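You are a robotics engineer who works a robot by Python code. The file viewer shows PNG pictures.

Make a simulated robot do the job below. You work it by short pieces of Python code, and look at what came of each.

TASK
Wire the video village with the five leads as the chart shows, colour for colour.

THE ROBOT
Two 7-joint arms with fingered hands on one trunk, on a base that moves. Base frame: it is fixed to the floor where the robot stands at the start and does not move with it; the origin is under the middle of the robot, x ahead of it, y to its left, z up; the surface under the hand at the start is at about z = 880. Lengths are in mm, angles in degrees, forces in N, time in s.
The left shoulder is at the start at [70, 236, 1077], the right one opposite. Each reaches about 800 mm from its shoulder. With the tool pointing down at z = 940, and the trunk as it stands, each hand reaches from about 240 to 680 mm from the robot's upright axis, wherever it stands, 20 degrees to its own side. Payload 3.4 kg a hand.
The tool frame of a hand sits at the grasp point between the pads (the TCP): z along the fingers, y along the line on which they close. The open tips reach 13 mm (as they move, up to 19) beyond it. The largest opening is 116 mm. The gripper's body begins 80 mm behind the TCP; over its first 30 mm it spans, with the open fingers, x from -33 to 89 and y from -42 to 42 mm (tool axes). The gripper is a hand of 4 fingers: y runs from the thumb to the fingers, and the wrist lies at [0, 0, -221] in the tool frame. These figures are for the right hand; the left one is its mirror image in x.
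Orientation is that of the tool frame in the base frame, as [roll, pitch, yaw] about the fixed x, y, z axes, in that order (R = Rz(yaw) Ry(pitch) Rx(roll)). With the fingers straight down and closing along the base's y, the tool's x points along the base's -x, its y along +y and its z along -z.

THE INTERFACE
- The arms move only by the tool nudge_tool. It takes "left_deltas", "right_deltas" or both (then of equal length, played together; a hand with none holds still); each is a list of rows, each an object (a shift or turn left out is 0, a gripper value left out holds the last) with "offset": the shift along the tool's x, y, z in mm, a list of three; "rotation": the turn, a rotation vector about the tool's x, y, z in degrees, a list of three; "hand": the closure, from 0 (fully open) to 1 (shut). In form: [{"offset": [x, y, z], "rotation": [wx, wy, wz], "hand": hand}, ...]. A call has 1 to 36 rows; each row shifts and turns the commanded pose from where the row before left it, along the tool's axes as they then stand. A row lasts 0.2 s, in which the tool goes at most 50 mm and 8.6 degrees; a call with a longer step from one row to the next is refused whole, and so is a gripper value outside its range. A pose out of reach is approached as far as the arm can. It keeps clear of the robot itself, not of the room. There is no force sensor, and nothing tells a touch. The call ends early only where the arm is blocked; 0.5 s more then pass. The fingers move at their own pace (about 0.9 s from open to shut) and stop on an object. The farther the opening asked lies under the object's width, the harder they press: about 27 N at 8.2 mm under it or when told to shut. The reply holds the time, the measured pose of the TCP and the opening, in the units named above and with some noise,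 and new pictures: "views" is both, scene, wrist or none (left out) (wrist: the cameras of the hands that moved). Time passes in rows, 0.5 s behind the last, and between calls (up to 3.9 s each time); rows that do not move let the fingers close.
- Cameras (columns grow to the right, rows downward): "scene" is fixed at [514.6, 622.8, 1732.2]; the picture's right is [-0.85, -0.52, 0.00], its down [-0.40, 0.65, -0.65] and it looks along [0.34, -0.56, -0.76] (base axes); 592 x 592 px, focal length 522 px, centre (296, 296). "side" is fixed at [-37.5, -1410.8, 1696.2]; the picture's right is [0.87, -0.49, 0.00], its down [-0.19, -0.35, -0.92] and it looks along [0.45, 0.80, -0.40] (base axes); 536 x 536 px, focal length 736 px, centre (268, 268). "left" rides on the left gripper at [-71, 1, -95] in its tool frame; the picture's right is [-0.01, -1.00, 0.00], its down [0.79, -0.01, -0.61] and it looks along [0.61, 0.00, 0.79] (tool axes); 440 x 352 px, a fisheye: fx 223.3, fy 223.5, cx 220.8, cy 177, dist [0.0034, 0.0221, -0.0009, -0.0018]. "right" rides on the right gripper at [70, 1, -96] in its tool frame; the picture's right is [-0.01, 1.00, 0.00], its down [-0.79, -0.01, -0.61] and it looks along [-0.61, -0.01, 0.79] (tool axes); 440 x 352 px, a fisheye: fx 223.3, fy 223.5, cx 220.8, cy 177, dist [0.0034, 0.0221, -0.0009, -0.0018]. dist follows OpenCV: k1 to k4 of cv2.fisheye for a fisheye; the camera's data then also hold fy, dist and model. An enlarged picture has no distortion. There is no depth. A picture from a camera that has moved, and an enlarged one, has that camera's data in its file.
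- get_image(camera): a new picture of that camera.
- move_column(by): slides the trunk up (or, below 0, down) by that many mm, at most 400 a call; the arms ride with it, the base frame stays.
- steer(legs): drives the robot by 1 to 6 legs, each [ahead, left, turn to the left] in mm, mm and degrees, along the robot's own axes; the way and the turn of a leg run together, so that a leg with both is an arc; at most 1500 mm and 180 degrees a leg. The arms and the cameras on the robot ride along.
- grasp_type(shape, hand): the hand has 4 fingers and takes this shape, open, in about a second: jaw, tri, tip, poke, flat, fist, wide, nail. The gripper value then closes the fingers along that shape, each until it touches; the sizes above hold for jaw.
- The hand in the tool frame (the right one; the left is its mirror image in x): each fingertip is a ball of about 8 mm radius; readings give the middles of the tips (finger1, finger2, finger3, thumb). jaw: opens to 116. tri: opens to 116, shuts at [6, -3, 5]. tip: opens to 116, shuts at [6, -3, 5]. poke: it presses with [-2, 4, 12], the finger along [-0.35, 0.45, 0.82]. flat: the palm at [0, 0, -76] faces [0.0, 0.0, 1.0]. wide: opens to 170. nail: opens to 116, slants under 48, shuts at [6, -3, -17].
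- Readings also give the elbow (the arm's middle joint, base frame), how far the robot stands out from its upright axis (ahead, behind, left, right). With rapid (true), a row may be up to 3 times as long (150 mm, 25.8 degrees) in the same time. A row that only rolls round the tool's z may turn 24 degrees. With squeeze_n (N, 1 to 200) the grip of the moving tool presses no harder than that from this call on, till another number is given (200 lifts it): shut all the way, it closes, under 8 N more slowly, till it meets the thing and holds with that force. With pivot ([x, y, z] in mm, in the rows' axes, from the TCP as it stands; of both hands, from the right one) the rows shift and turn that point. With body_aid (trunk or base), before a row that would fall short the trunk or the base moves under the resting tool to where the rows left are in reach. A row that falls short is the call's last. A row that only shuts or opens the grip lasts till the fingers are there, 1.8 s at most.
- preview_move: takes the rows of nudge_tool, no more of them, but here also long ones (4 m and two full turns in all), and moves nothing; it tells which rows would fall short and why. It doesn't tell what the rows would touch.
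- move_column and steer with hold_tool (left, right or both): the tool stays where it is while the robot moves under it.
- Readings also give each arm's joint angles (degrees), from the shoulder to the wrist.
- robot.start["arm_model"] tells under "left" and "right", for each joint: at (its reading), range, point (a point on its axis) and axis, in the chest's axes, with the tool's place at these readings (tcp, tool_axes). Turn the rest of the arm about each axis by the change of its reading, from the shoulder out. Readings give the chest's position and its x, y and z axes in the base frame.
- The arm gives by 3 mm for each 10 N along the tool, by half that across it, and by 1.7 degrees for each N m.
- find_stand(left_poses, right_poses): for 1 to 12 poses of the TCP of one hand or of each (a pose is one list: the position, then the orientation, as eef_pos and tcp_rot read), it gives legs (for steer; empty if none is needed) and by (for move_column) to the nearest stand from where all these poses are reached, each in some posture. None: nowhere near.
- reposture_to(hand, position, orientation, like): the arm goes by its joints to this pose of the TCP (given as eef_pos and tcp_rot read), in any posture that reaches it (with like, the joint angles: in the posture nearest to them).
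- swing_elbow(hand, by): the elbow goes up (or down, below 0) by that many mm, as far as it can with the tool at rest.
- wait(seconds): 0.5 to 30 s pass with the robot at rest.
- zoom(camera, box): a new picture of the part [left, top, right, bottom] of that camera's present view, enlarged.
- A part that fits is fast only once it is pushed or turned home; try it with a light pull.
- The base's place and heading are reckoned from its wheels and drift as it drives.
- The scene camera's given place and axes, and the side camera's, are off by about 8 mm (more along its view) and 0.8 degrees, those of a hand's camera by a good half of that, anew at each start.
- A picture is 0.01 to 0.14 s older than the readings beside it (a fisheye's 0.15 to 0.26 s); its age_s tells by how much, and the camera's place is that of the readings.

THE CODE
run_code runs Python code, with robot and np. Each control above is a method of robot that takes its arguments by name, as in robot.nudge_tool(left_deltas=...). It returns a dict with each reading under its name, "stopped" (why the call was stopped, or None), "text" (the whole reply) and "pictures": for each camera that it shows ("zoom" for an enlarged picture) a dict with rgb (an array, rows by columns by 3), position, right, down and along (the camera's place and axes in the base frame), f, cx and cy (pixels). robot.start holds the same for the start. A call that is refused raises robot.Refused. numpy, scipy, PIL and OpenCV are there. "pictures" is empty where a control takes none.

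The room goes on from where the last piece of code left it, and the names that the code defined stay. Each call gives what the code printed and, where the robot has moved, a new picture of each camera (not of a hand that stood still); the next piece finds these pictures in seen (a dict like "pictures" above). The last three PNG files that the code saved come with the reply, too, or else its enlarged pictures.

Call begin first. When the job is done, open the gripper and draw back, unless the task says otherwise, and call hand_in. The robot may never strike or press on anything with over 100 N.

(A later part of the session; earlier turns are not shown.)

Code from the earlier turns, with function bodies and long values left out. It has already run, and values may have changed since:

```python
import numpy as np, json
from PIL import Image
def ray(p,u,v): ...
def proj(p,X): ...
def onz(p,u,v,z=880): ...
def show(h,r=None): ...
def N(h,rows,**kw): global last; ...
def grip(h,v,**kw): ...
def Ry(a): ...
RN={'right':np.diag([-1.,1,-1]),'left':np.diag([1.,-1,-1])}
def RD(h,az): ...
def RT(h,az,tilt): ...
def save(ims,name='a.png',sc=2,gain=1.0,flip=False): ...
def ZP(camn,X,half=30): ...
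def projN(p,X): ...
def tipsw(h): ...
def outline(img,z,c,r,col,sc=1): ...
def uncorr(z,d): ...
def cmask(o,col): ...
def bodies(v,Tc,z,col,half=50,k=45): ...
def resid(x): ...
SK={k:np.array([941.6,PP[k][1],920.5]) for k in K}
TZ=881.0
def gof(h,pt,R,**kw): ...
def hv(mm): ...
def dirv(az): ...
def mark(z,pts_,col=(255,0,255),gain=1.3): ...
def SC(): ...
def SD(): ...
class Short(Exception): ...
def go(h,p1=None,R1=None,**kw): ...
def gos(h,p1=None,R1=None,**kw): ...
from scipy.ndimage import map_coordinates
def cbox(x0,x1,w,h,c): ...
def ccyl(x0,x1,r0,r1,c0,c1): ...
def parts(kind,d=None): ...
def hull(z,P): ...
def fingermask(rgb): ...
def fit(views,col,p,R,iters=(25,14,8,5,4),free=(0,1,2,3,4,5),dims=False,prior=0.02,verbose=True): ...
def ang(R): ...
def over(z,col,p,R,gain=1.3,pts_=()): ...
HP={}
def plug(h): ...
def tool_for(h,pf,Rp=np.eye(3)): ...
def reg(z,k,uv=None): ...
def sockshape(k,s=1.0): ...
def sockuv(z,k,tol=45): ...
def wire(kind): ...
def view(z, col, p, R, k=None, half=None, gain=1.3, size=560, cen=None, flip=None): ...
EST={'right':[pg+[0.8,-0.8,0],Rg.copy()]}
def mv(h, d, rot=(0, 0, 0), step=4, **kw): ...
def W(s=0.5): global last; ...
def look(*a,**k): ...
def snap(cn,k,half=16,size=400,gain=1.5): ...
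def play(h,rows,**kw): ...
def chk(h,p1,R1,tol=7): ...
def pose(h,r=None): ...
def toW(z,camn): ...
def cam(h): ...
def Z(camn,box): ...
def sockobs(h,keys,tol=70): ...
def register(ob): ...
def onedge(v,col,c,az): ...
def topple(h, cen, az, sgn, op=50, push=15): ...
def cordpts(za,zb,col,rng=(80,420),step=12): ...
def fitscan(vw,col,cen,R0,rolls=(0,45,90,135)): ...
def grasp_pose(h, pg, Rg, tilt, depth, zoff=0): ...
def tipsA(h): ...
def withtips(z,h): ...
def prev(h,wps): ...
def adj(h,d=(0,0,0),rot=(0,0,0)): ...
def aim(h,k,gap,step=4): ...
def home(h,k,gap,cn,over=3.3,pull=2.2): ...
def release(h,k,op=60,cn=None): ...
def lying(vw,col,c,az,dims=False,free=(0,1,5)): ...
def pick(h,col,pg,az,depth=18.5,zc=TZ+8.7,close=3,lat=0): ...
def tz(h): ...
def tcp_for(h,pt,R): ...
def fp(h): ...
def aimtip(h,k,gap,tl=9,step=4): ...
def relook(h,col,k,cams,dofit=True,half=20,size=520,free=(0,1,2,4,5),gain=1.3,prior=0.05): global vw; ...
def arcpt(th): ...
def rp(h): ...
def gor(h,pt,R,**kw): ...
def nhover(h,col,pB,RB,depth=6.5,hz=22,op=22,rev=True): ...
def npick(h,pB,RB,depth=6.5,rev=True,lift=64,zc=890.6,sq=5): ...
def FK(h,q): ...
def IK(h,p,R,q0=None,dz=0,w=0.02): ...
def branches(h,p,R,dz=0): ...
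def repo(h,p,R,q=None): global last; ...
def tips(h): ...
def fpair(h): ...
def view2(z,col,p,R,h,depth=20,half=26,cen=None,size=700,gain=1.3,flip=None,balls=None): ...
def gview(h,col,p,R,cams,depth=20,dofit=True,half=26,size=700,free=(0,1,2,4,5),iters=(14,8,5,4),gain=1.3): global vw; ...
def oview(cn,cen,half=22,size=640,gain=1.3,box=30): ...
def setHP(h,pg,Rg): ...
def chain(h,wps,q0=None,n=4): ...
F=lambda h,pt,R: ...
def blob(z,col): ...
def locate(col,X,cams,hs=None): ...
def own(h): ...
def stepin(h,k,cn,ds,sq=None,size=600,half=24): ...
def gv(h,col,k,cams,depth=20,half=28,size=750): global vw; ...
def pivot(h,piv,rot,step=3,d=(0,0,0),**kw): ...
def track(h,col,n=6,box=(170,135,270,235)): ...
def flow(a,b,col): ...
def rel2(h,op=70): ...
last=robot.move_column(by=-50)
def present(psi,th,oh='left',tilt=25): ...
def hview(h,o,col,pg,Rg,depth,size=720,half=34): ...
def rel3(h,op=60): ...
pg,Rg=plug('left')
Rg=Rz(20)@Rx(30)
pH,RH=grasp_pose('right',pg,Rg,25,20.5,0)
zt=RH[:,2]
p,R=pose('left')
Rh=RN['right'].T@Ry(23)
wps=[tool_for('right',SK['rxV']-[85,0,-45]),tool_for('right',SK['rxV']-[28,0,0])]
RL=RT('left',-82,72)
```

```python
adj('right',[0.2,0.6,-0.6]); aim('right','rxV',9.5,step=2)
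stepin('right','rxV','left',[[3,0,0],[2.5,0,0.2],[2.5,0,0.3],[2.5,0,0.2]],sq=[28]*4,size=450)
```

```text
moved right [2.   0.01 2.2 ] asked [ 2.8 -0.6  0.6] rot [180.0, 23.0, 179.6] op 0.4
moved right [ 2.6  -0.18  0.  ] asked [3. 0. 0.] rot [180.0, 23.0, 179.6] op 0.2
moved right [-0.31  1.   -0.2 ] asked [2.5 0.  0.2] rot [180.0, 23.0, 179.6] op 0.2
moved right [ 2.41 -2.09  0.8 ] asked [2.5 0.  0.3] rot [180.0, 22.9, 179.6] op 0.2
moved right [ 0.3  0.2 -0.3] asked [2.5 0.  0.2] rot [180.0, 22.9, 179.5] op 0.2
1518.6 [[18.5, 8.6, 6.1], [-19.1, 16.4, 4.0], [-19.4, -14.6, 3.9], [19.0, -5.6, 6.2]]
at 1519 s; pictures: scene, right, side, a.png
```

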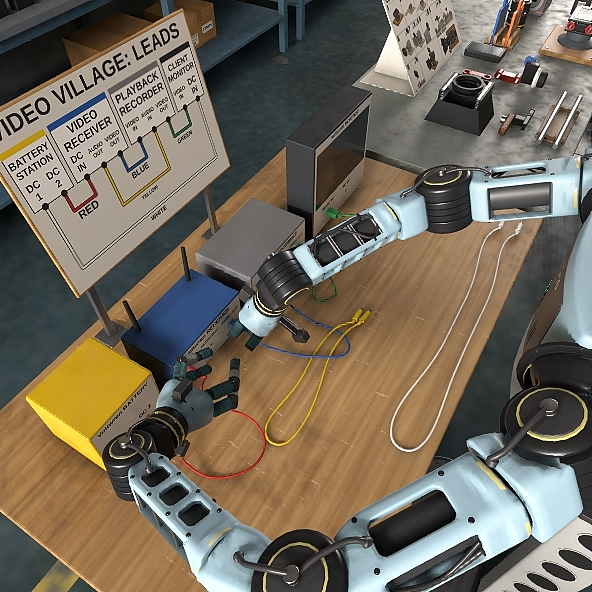

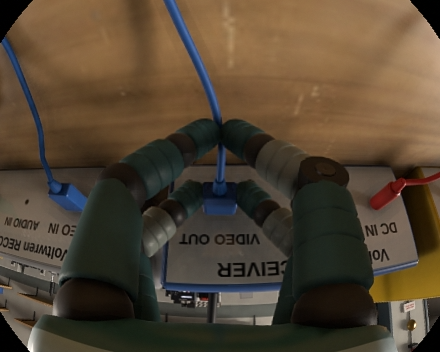

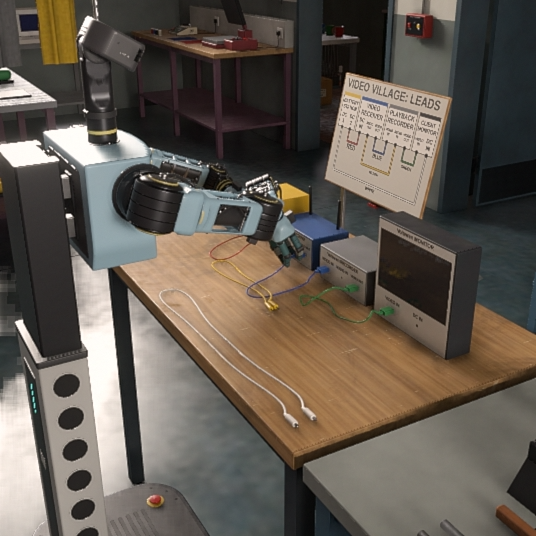

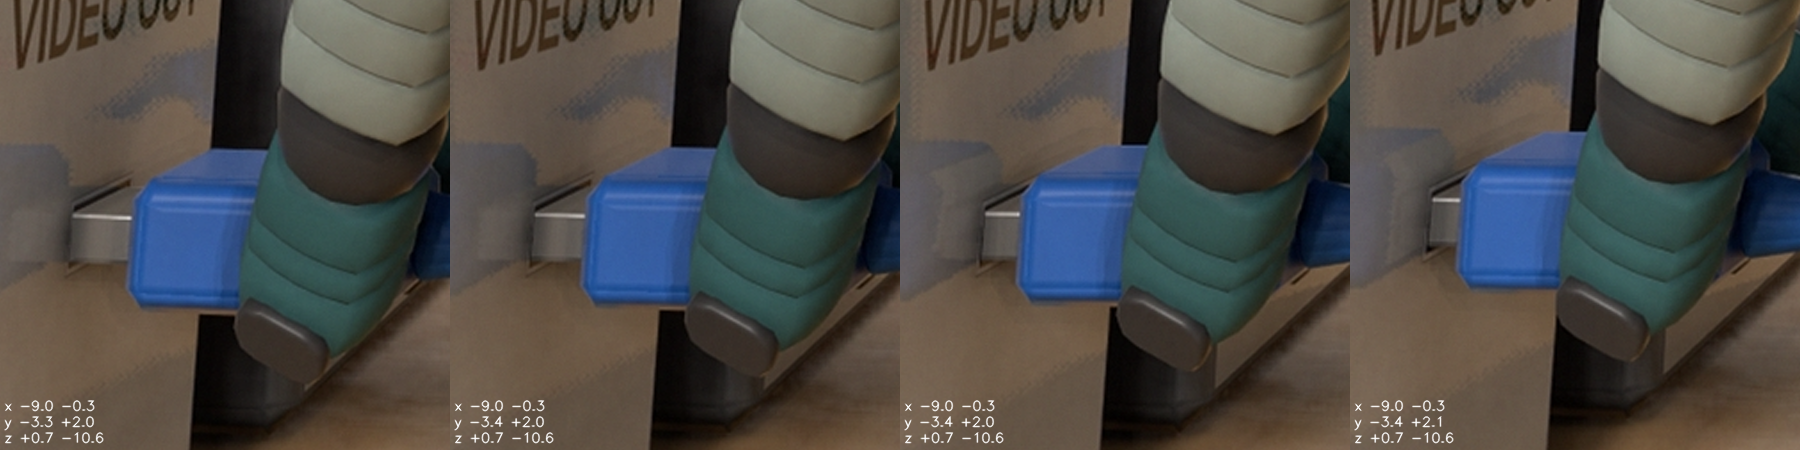

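```python
stepin('right','rxV','left',[[1.5,0,-0.3],[2.0,0,0],[1.8,0,0]],sq=[30]*3,size=550)
```

```text
moved right [ 3.69  0.92 -1.7 ] asked [ 1.5  0.  -0.3] rot [180.0, 23.0, 179.5] op 0.2
moved right [ 0.7 -0.4  1.7] asked [2. 0. 0.] rot [180.0, 22.9, 179.6] op 0.2
moved right [ 0.2 -0.1  0.3] asked [1.8 0.  0. ] rot [180.0, 22.8, 179.7] op 0.3
1522.8 [[18.9, 8.7, 6.0], [-19.1, 16.4, 4.0], [-18.6, -15.0, 3.4], [19.0, -5.6, 6.2]]
at 1523 s; pictures: scene, right, side, a.png
```

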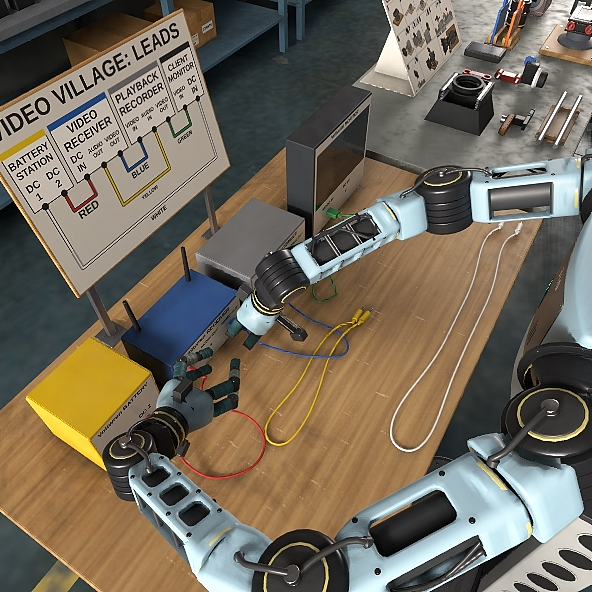

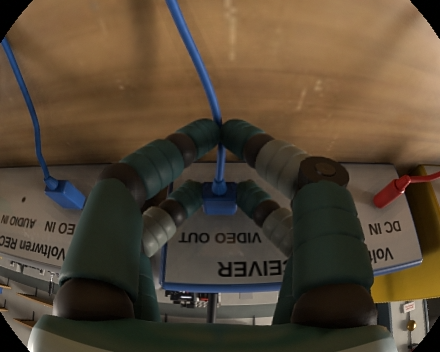

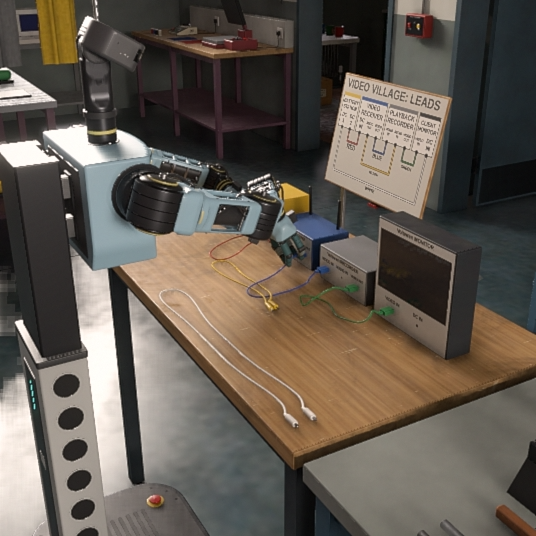

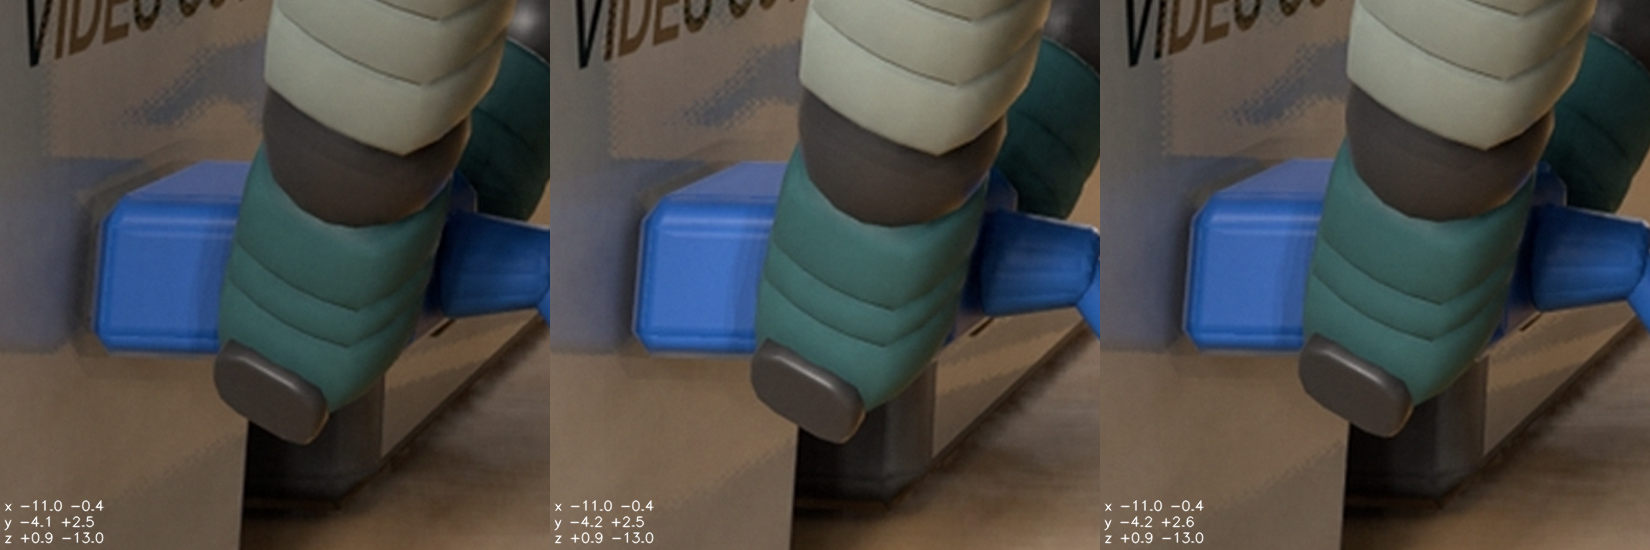

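```python
stepin('right','rxV','left',[[-6.0,0,-0.4],[-2.3,0,0],[2.3,0,0]],size=400); A=np.array(Image.open('a.png'))
rel3('right')
cen=SK['rxV']-[14,0,0]; z=ZP('left',cen,30)
Image.fromarray(np.hstack([A,view(z,'blue',SK['rxV'],np.eye(3),half=26,cen=cen,size=400)])).save('a.png')
go('left',[830,380,1080],RT('left',-82,50))
go('right',[800,0,1060],RT('right',0,15)); go('right',[770,-150,1060],RT('right',-60,5)); W(0.7); show('right')
z=Z('scene',[255,280,405,430]); save([z],'b.png',1.6)
```

```text
moved right [-0.7  0.1 -0.6] asked [-6.   0.  -0.4] rot [180.0, 23.0, 179.5] op 0.3
moved right [-0.79 -1.5  -0.5 ] asked [-2.3  0.   0. ] rot [180.0, 23.0, 179.6] op 0.3
moved right [ 0.3  0.1 -0.1] asked [2.3 0.  0. ] rot [-180.0, 22.9, 179.5] op 0.3
1527.6 [[18.4, 9.5, 5.7], [-19.1, 16.4, 4.0], [-19.1, -14.3, 3.4], [19.0, -5.6, 6.2]]
moved right [-6.8   0.16 22.3 ] asked [-6.  0. 22.] rot [-179.9, 23.0, 179.6] op 59.5
moved right [-25.5    0.14  50.4 ] asked [-25.   0.  50.] rot [-180.0, 23.0, 179.6] op 59.6
right [765.2, -149.6, 1061.1] [-179.9, 5.3, 119.4] op 59.6 J [75.9, 54.2, -67.8, 117.4, 82.9, -106.0, 31.1] elb [585.2, -381.4, 1213.7] stop None
at 1543 s; pictures: scene, right, left, side, a.png, b.png
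```

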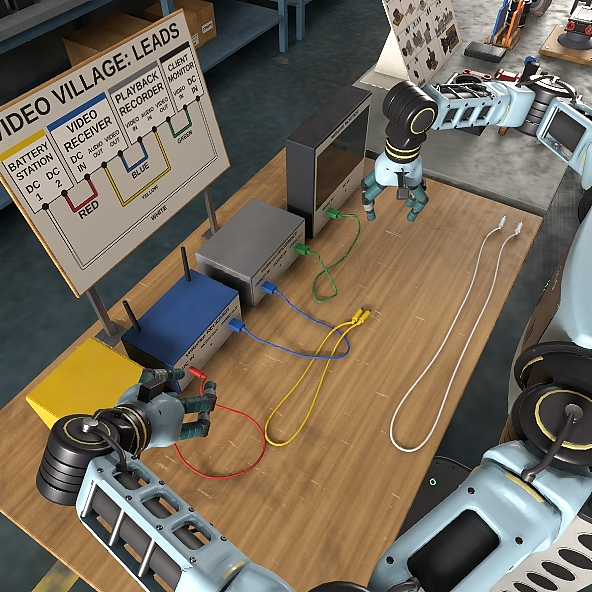

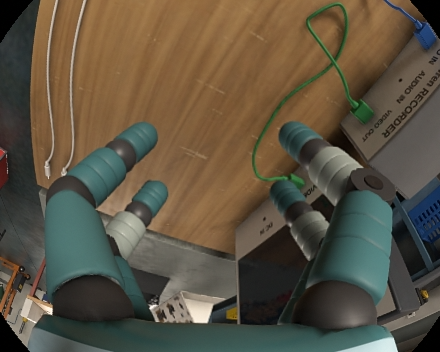

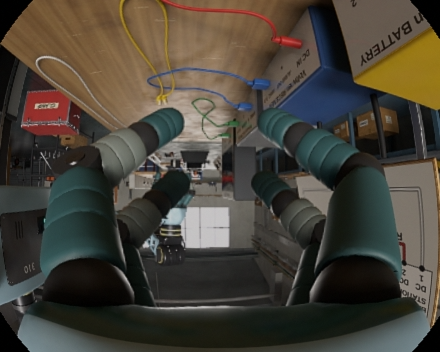

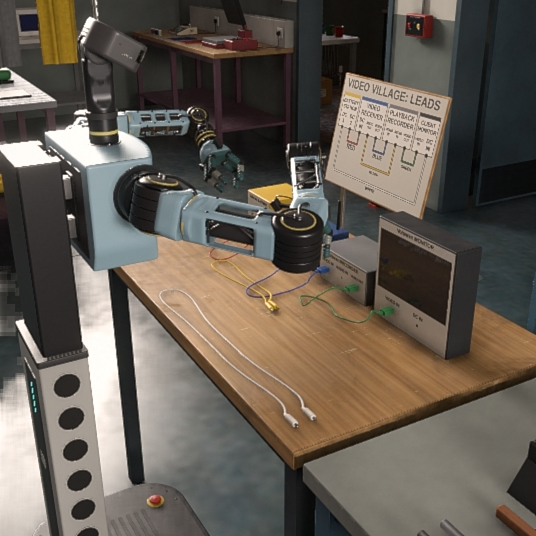

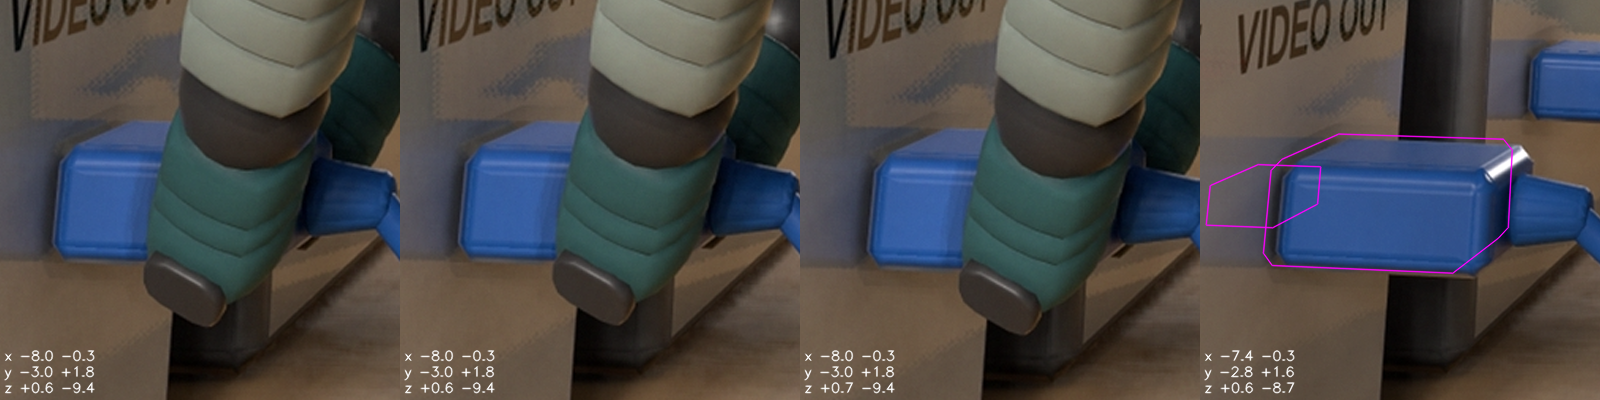

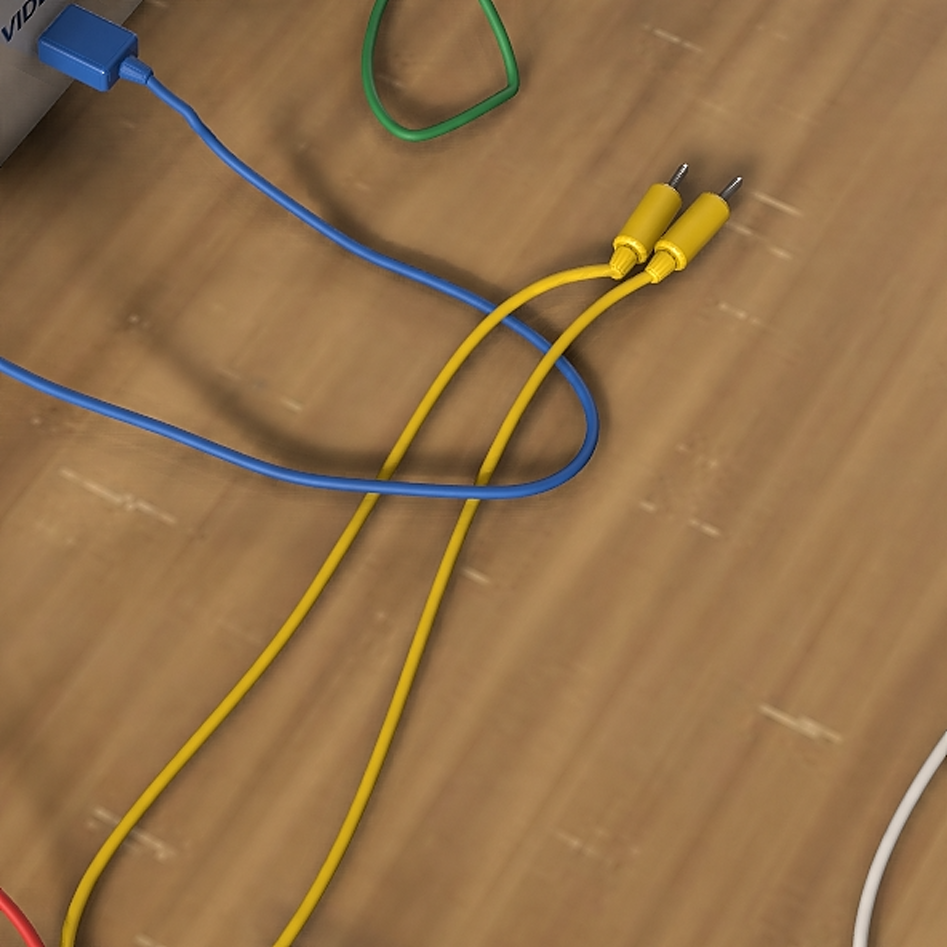

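```python
s=cam('scene'); Xa=onz(s,357.5,315.3,TZ+6); Xb=onz(s,364.5,316.5,TZ+6); print(Xa,Xb)
Xm=(Xa+Xb)/2; RY=RD('right',-93)
gof('right',Xm+[0,0,110],RY); gof('right',Xm+[0,0,55],RY,step=15); show('right')
RL=RT('left',-85,74); chain('left',[([780,200,1030],RL),([745,120,985],RL)])
go('left',[780,200,1030],RL); go('left',[745,125,990],RL,step=12); show('left'); W(0.7)
vw=[ZP('right',Xm,45),ZP('left',Xm,30)]
Image.fromarray(np.hstack([view(v,None,Xm,np.eye(3),half=40,cen=Xm,size=800,gain=1.1) for v in vw])).save('a.png')
```

```text
[749.04 -10.74 887.  ] [735.45 -15.5  887.  ]
right [742.9, 5.7, 948.0] [-180.0, -0.1, 86.8] op 59.6 J [65.9, 29.3, -78.2, 108.3, 69.8, -95.8, 79.2] elb [638.3, -283.2, 1150.7] stop None
[ 780  200 1030] [ 64.  71. -87. 103. -19.  49. -11.] err 0.0 margin 41 elb [ 508.  546. 1195.]
[745 120 985] [ 57.  63. -89. 109. -22.  33. -14.] err 0.0 margin 35 elb [ 527.  529. 1166.]
left [744.5, 126.9, 989.0] [179.5, -73.8, -84.9] op 34.0 J [58.2, 64.6, -89.9, 110.1, -20.8, 34.0, -14.8] elb [526.5, 533.7, 1172.8] stop None
at 1551 s; pictures: scene, right, left, side, a.png
```

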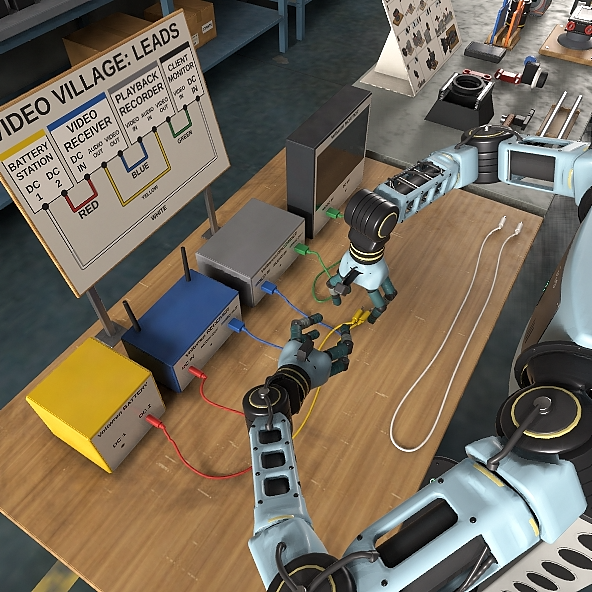

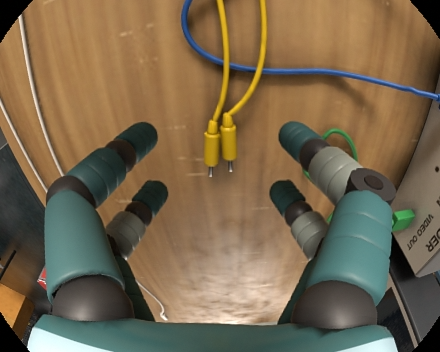

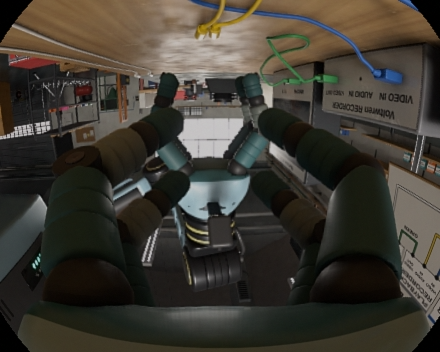

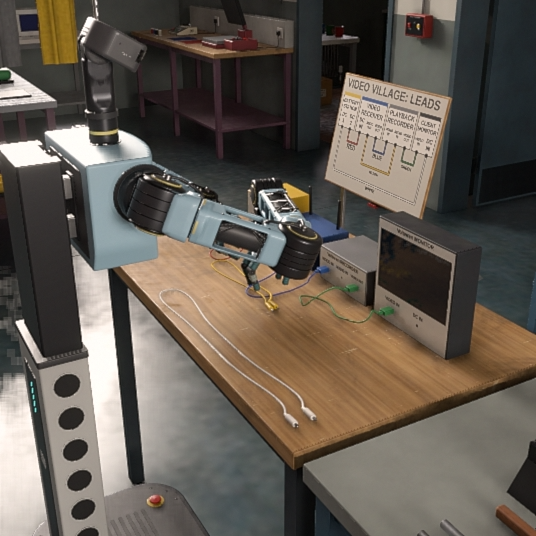

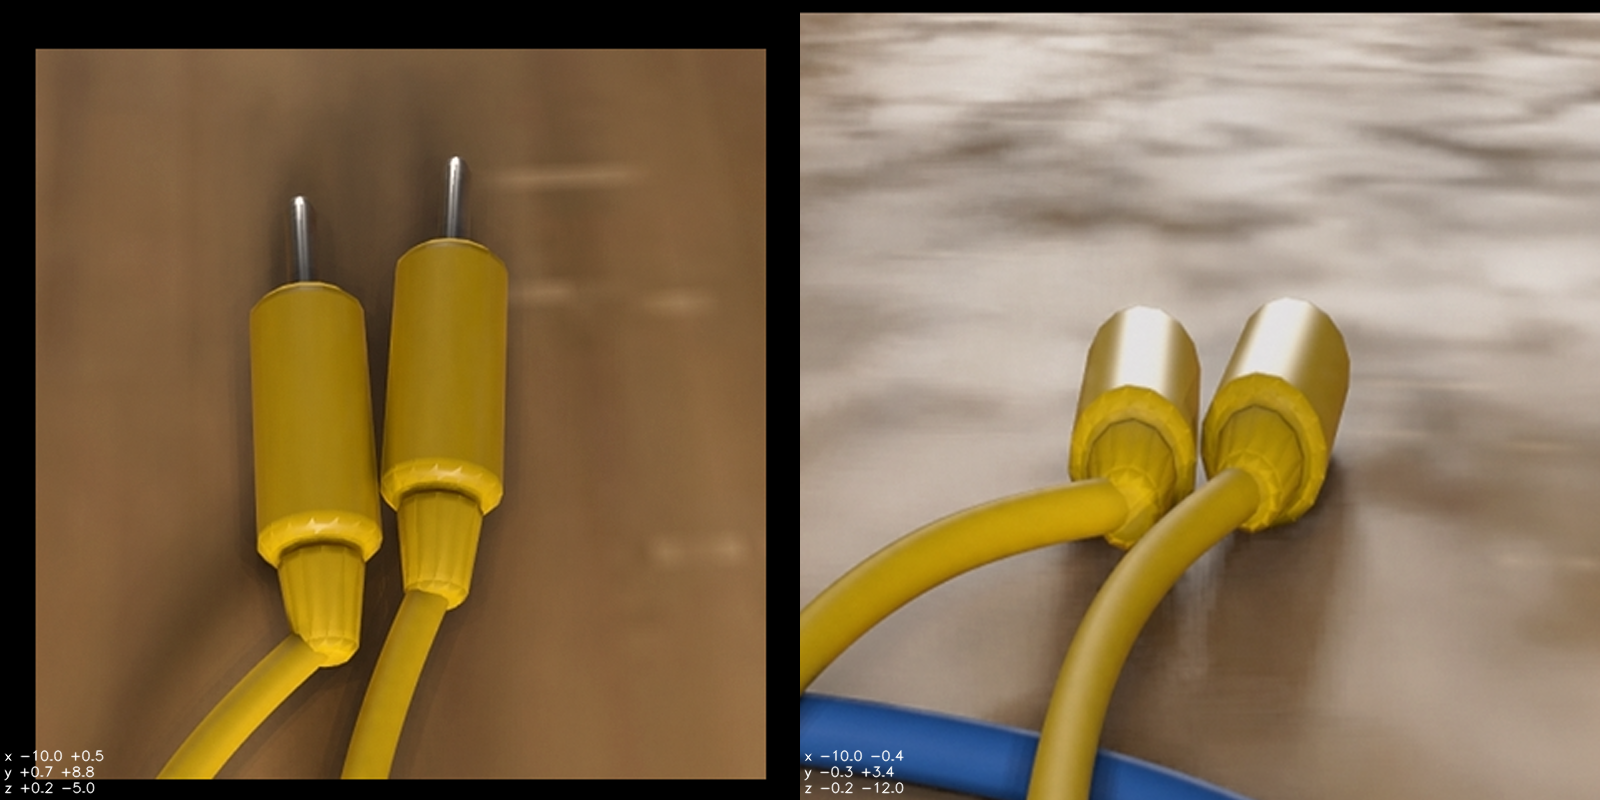

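```python
grip('right',hv(54)); RY=RD('right',-92); ey=RY[:,1]; print(ey)
Y1=np.array([751-2.0,-11,0])
def ballto(dx,z,step=3):
    gof('right',Y1+(dx+35)*ey+[0,0,TZ+z],RY,step=step)
ballto(-0.5,34,8); ballto(-0.5,22.5); W(0.6); cen=np.array([744,-10,892.])
a=oview('left',cen,half=34,size=560); b=view(ZP('right',cen,70),None,cen,np.eye(3),half=42,cen=cen,size=560)
Image.fromarray(np.hstack([a,b])).save('a.png'); print(fp('right'))
```

```text
[ 1.   -0.03  0.  ]
[783.49 -11.65 903.83]
at 1556 s; pictures: scene, right, side, a.png
```

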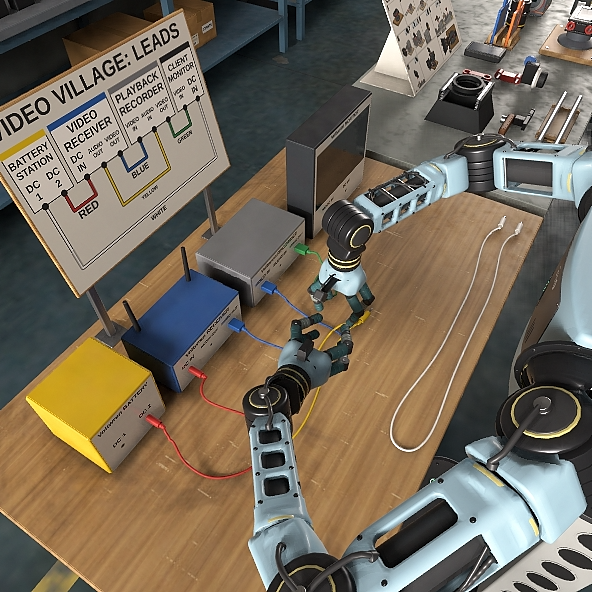

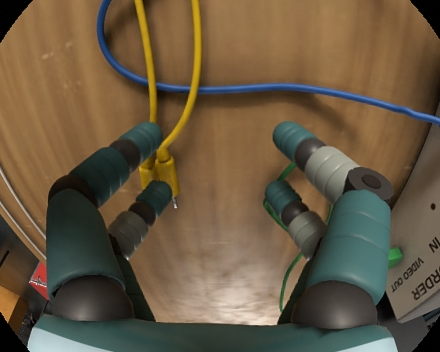

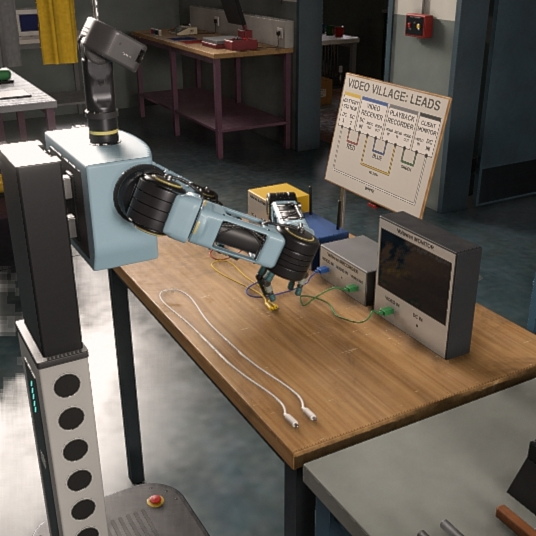

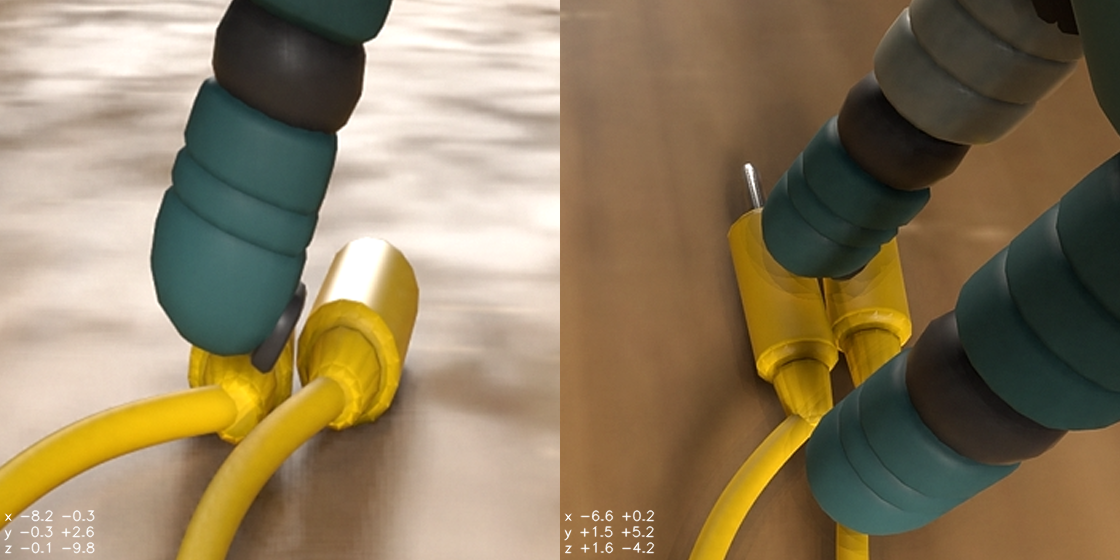

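```python
ims=[]
for dx,z in[(-2.5,20.0),(-6,18.6),(-10,16.2),(-15,12),(-25,12)]:
    ballto(dx,z,2)
    if dx in(-6,-15,-25): W(0.5); ims.append(oview('left',cen,half=40,size=450,box=36))
ballto(-48,12.3,4); W(0.5); ims.append(oview('left',cen-[20,0,0],half=50,size=450,box=40))
p,R=pose('right'); go('right',p+[3,0,45],None,step=8); W(0.7)
Image.fromarray(np.hstack(ims)).save('a.png')
```

```text
at 1571 s; pictures: scene, right, side, a.png
```

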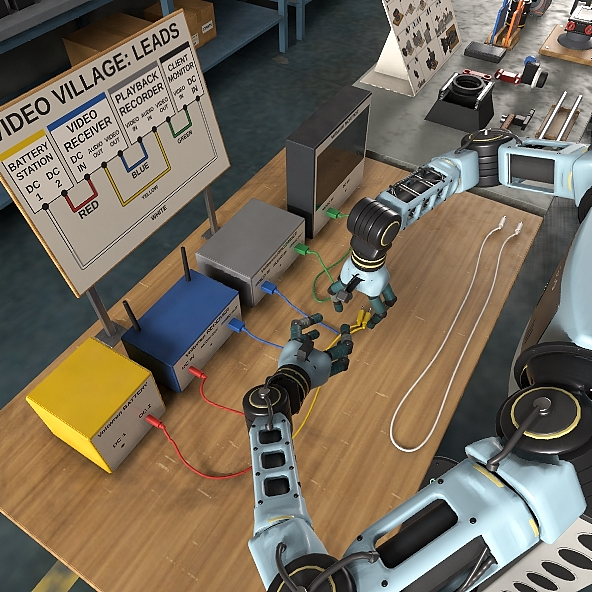

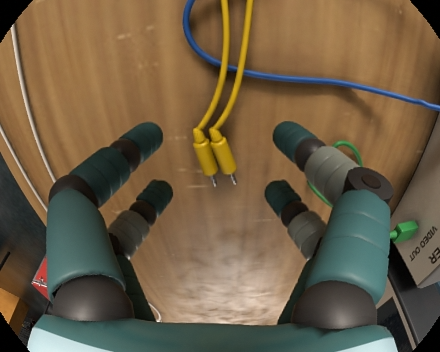

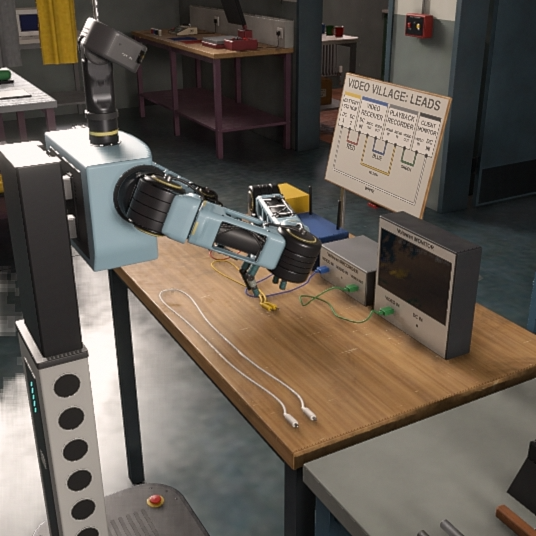

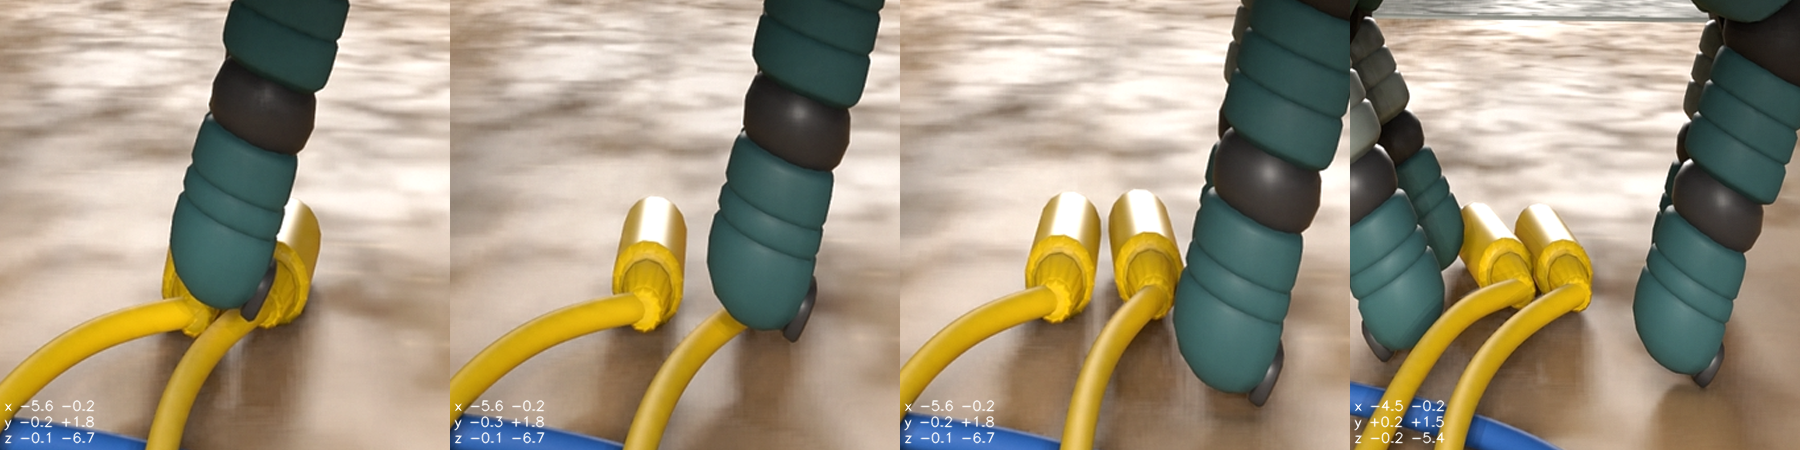

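```python
go('left',[760,230,1010],RT('left',-88,70),step=15)
gof('right',[740,30,960],RT('right',-92,0),step=15); W(0.7)
cen=np.array([738,55,888.])
vw=[ZP('right',cen,70),ZP('left',cen,42),ZP('scene',cen,45)]
DISP=[]
def montage(vw,cen,half,size,name='a.png',gain=1.2,col=None,p=None,R=None):
    global DISP
    DISP=[]; ims=[]
    for i,z in enumerate(vw):
        hf=half[i] if hasattr(half,'__len__') else half
        c=proj(z,cen); hp=hf*z['f']/((cen-z['position'])@z['along']); DISP.append((z,c,hp,size,z['down'][2]>0))
        ims.append(view(z,col,cen if p is None else p,np.eye(3) if R is None else R,half=hf,cen=cen,size=size,gain=gain))
    Image.fromarray(np.hstack(ims)).save(name)
def clk(u,v):
    size=DISP[0][3]; i=int(u//size); z,c,hp,size,fl=DISP[i]; q=np.array([u-i*size,v],float)
    if fl: q=size-q
    q=q*2*hp/size+c-hp; return ray(z,*q)
def cz(u,v,zz):
    o,d=clk(u,v); return o+d*(zz-o[2])/d[2]
montage(vw,cen,[65,45,65],620)
```

```text
at 1575 s; pictures: scene, right, left, side, a.png
```

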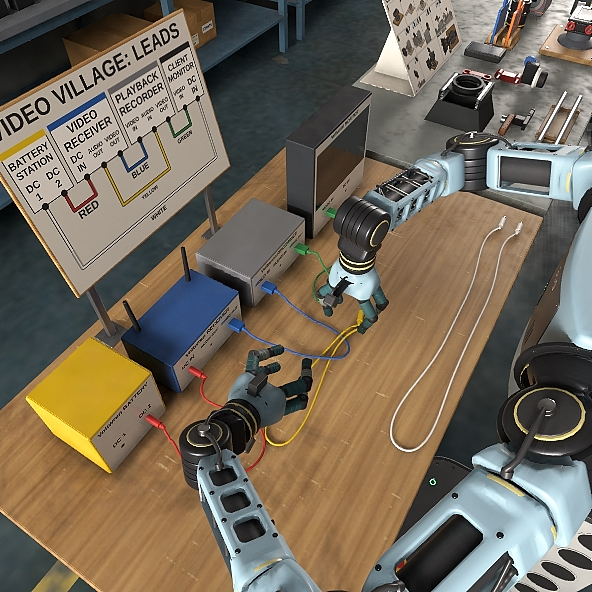

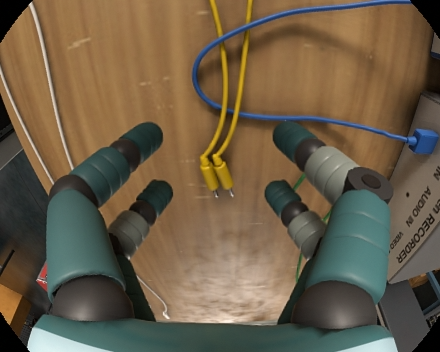

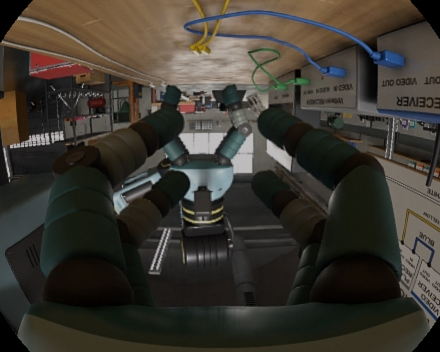

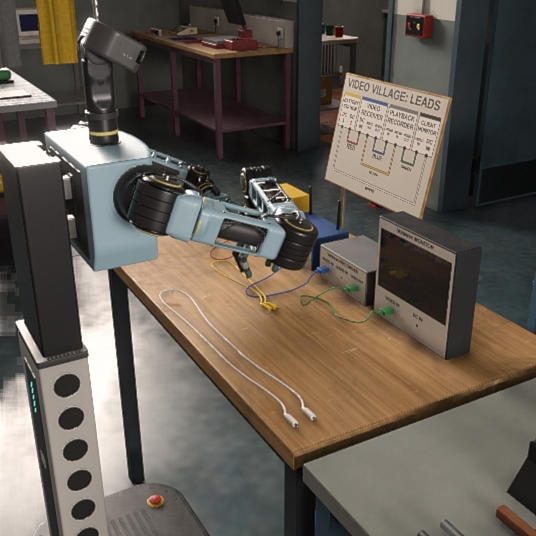

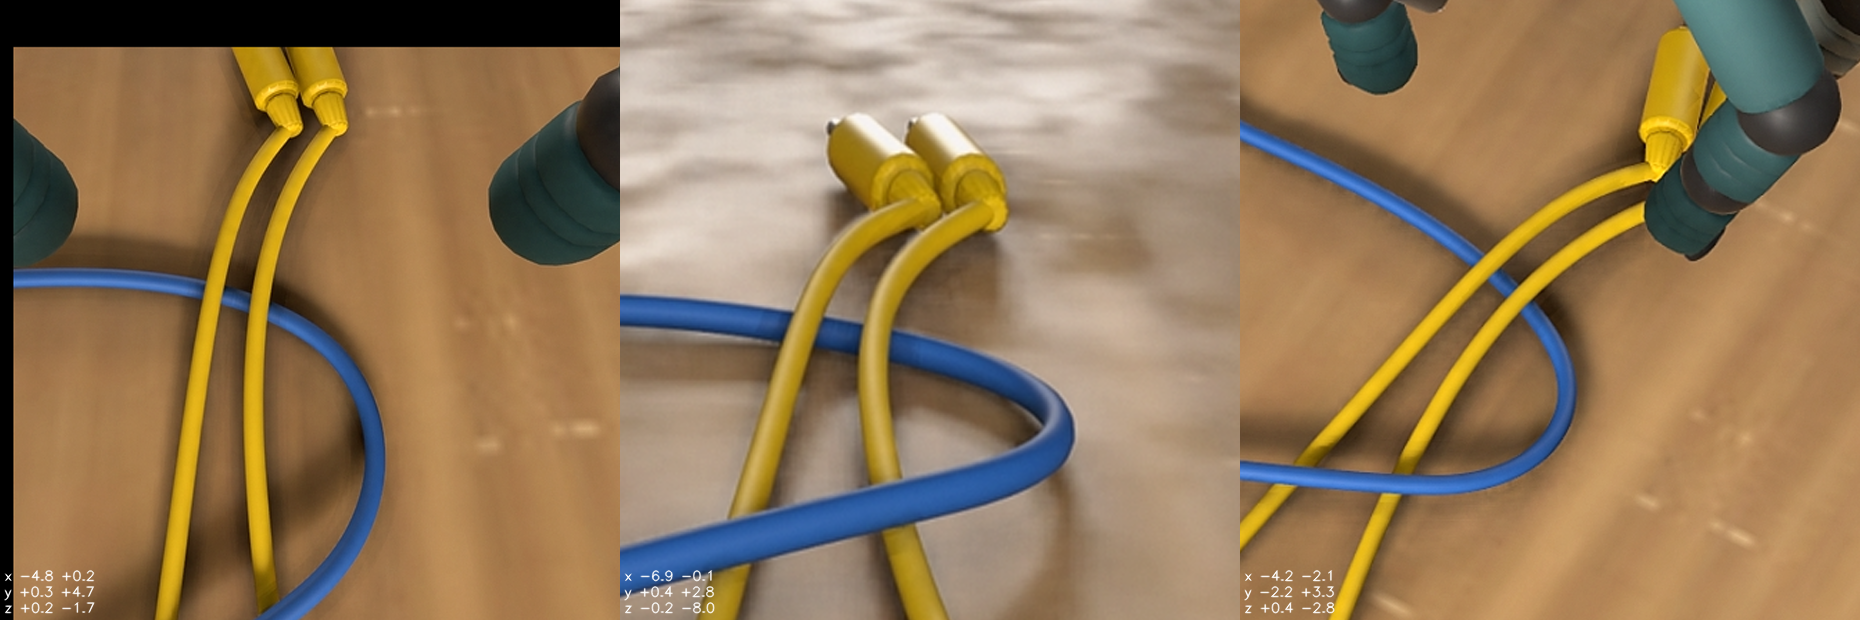

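```python
go('right',[740,-150,1040],RT('right',-80,-20))
RS=Ry(12)@RT('left',-90,0)
grip('left',hv(90)); go('left',[740,200,1010],RT('left',-90,20)); go('left',[725,175,975],RS,step=15); W(0.7); show('left')
def cordx(z,col,ys,zz,xr=(640,880)):
    m=cmask(z['rgb'],col).astype(np.float32); out={}
    for y in ys:
        xs=np.arange(*xr,0.5); u,v=projN(z,np.c_[xs,np.full(len(xs),y),np.full(len(xs),zz)])
        val=map_coordinates(m,[v-.5,u-.5],order=1,cval=0)>0.5
        from scipy.ndimage import label
        lab,n=label(val); out[y]=[round(float(xs[lab==i].mean()),1) for i in range(1,n+1) if (lab==i).sum()>3]
    return out
s=cam('scene'); zs=ZP('scene',np.array([760,170,883.]),70); zl=ZP('left',np.array([770,180,883.]),75)
print(cordx(zs,'yellow',[100,130,160,180,200,230],TZ+2.2)); print(cordx(zl,'yellow',[130,160,180,200,230],TZ+2.2)); print(tips('left'))
save([zl,zs],'a.png',1.3)
```

```text
left [725.1, 176.7, 974.2] [167.8, 0.0, -90.5] op 90.6 J [95.2, 37.5, -105.0, 107.6, -78.3, 82.1, 66.7] elb [637.9, 441.7, 1256.5] stop None
{100: [], 130: [742.0, 765.5], 160: [735.5, 768.5], 180: [731.2, 770.0], 200: [], 230: []}
{130: [740.5, 765.0], 160: [734.2, 767.5], 180: [729.8, 769.0], 200: [725.5, 771.0], 230: [720.2, 774.2]}
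[[673.35 195.01 980.55]
 [672.97 156.31 980.2 ]
 [776.65 156.14 957.68]
 [776.47 194.54 958.25]]
at 1585 s; pictures: scene, right, left, side, a.png
```

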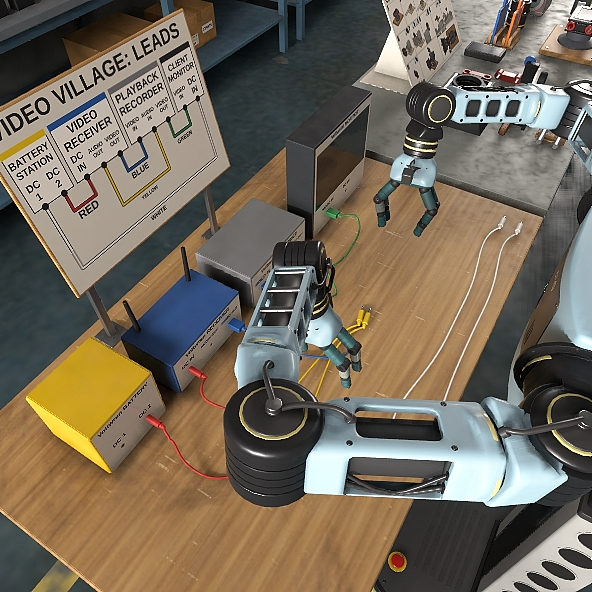

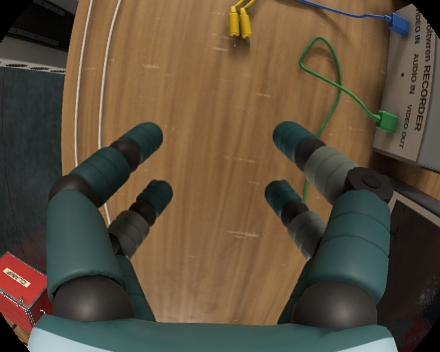

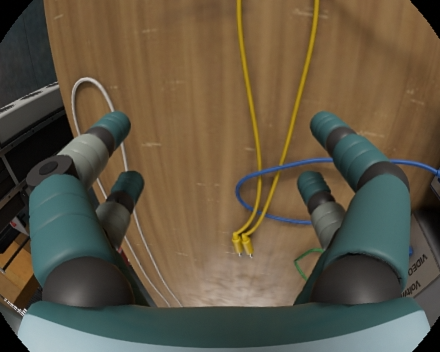

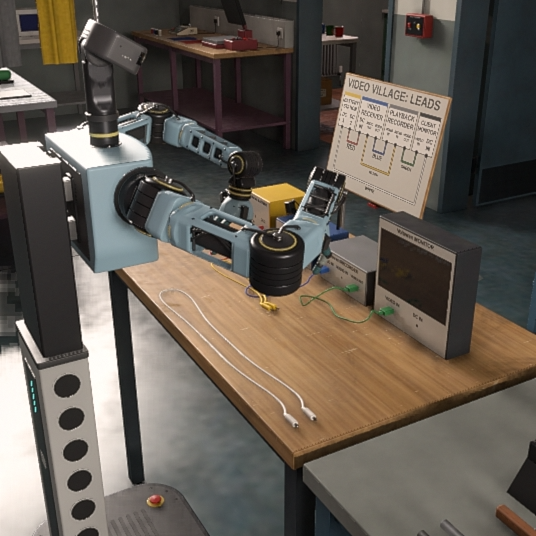

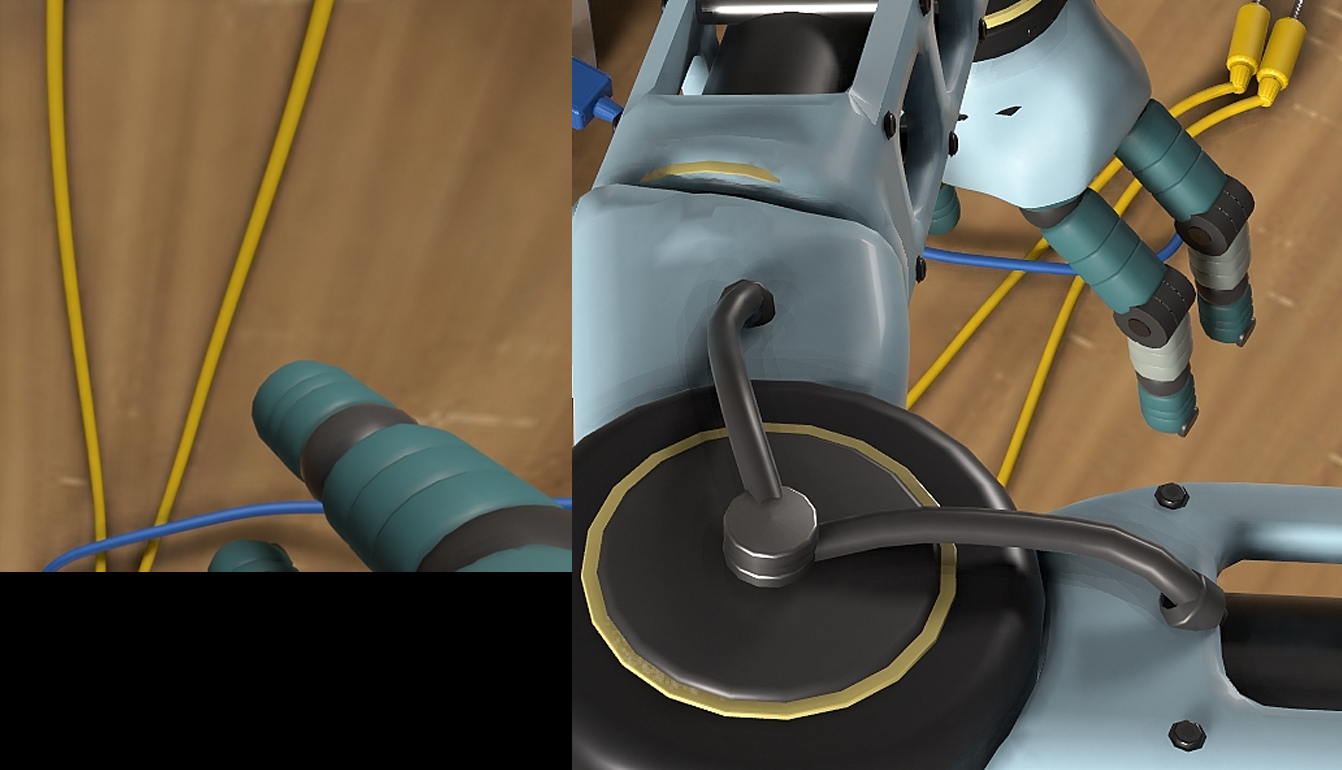

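```python
def tipgo(h,i,X,step=6):
    p,R=pose(h); go(h,p+np.array(X,float)-tips(h)[i],None,step=step)
tipgo('left',2,[750,160,915],10); tipgo('left',2,[750,160,889.3],4); print(tips('left')[2:])
p,R=pose('left'); go('left',p+[78,10,0],None,step=5); print(tips('left')[2:]); W(0.6); a=cam('left')
p,R=pose('left'); go('left',p+[-6,0,70],None,step=10)
go('left',[765,90,975],RT('left',-90,0),step=15); W(0.7); b=cam('left')
save([a,b],'a.png',2,flip=True)
```

```text
[[750.64 158.38 888.98]
 [750.45 196.78 889.55]]
[[829.81 169.77 888.39]
 [829.69 208.17 888.96]]
at 1597 s; pictures: scene, left, side, a.png
```

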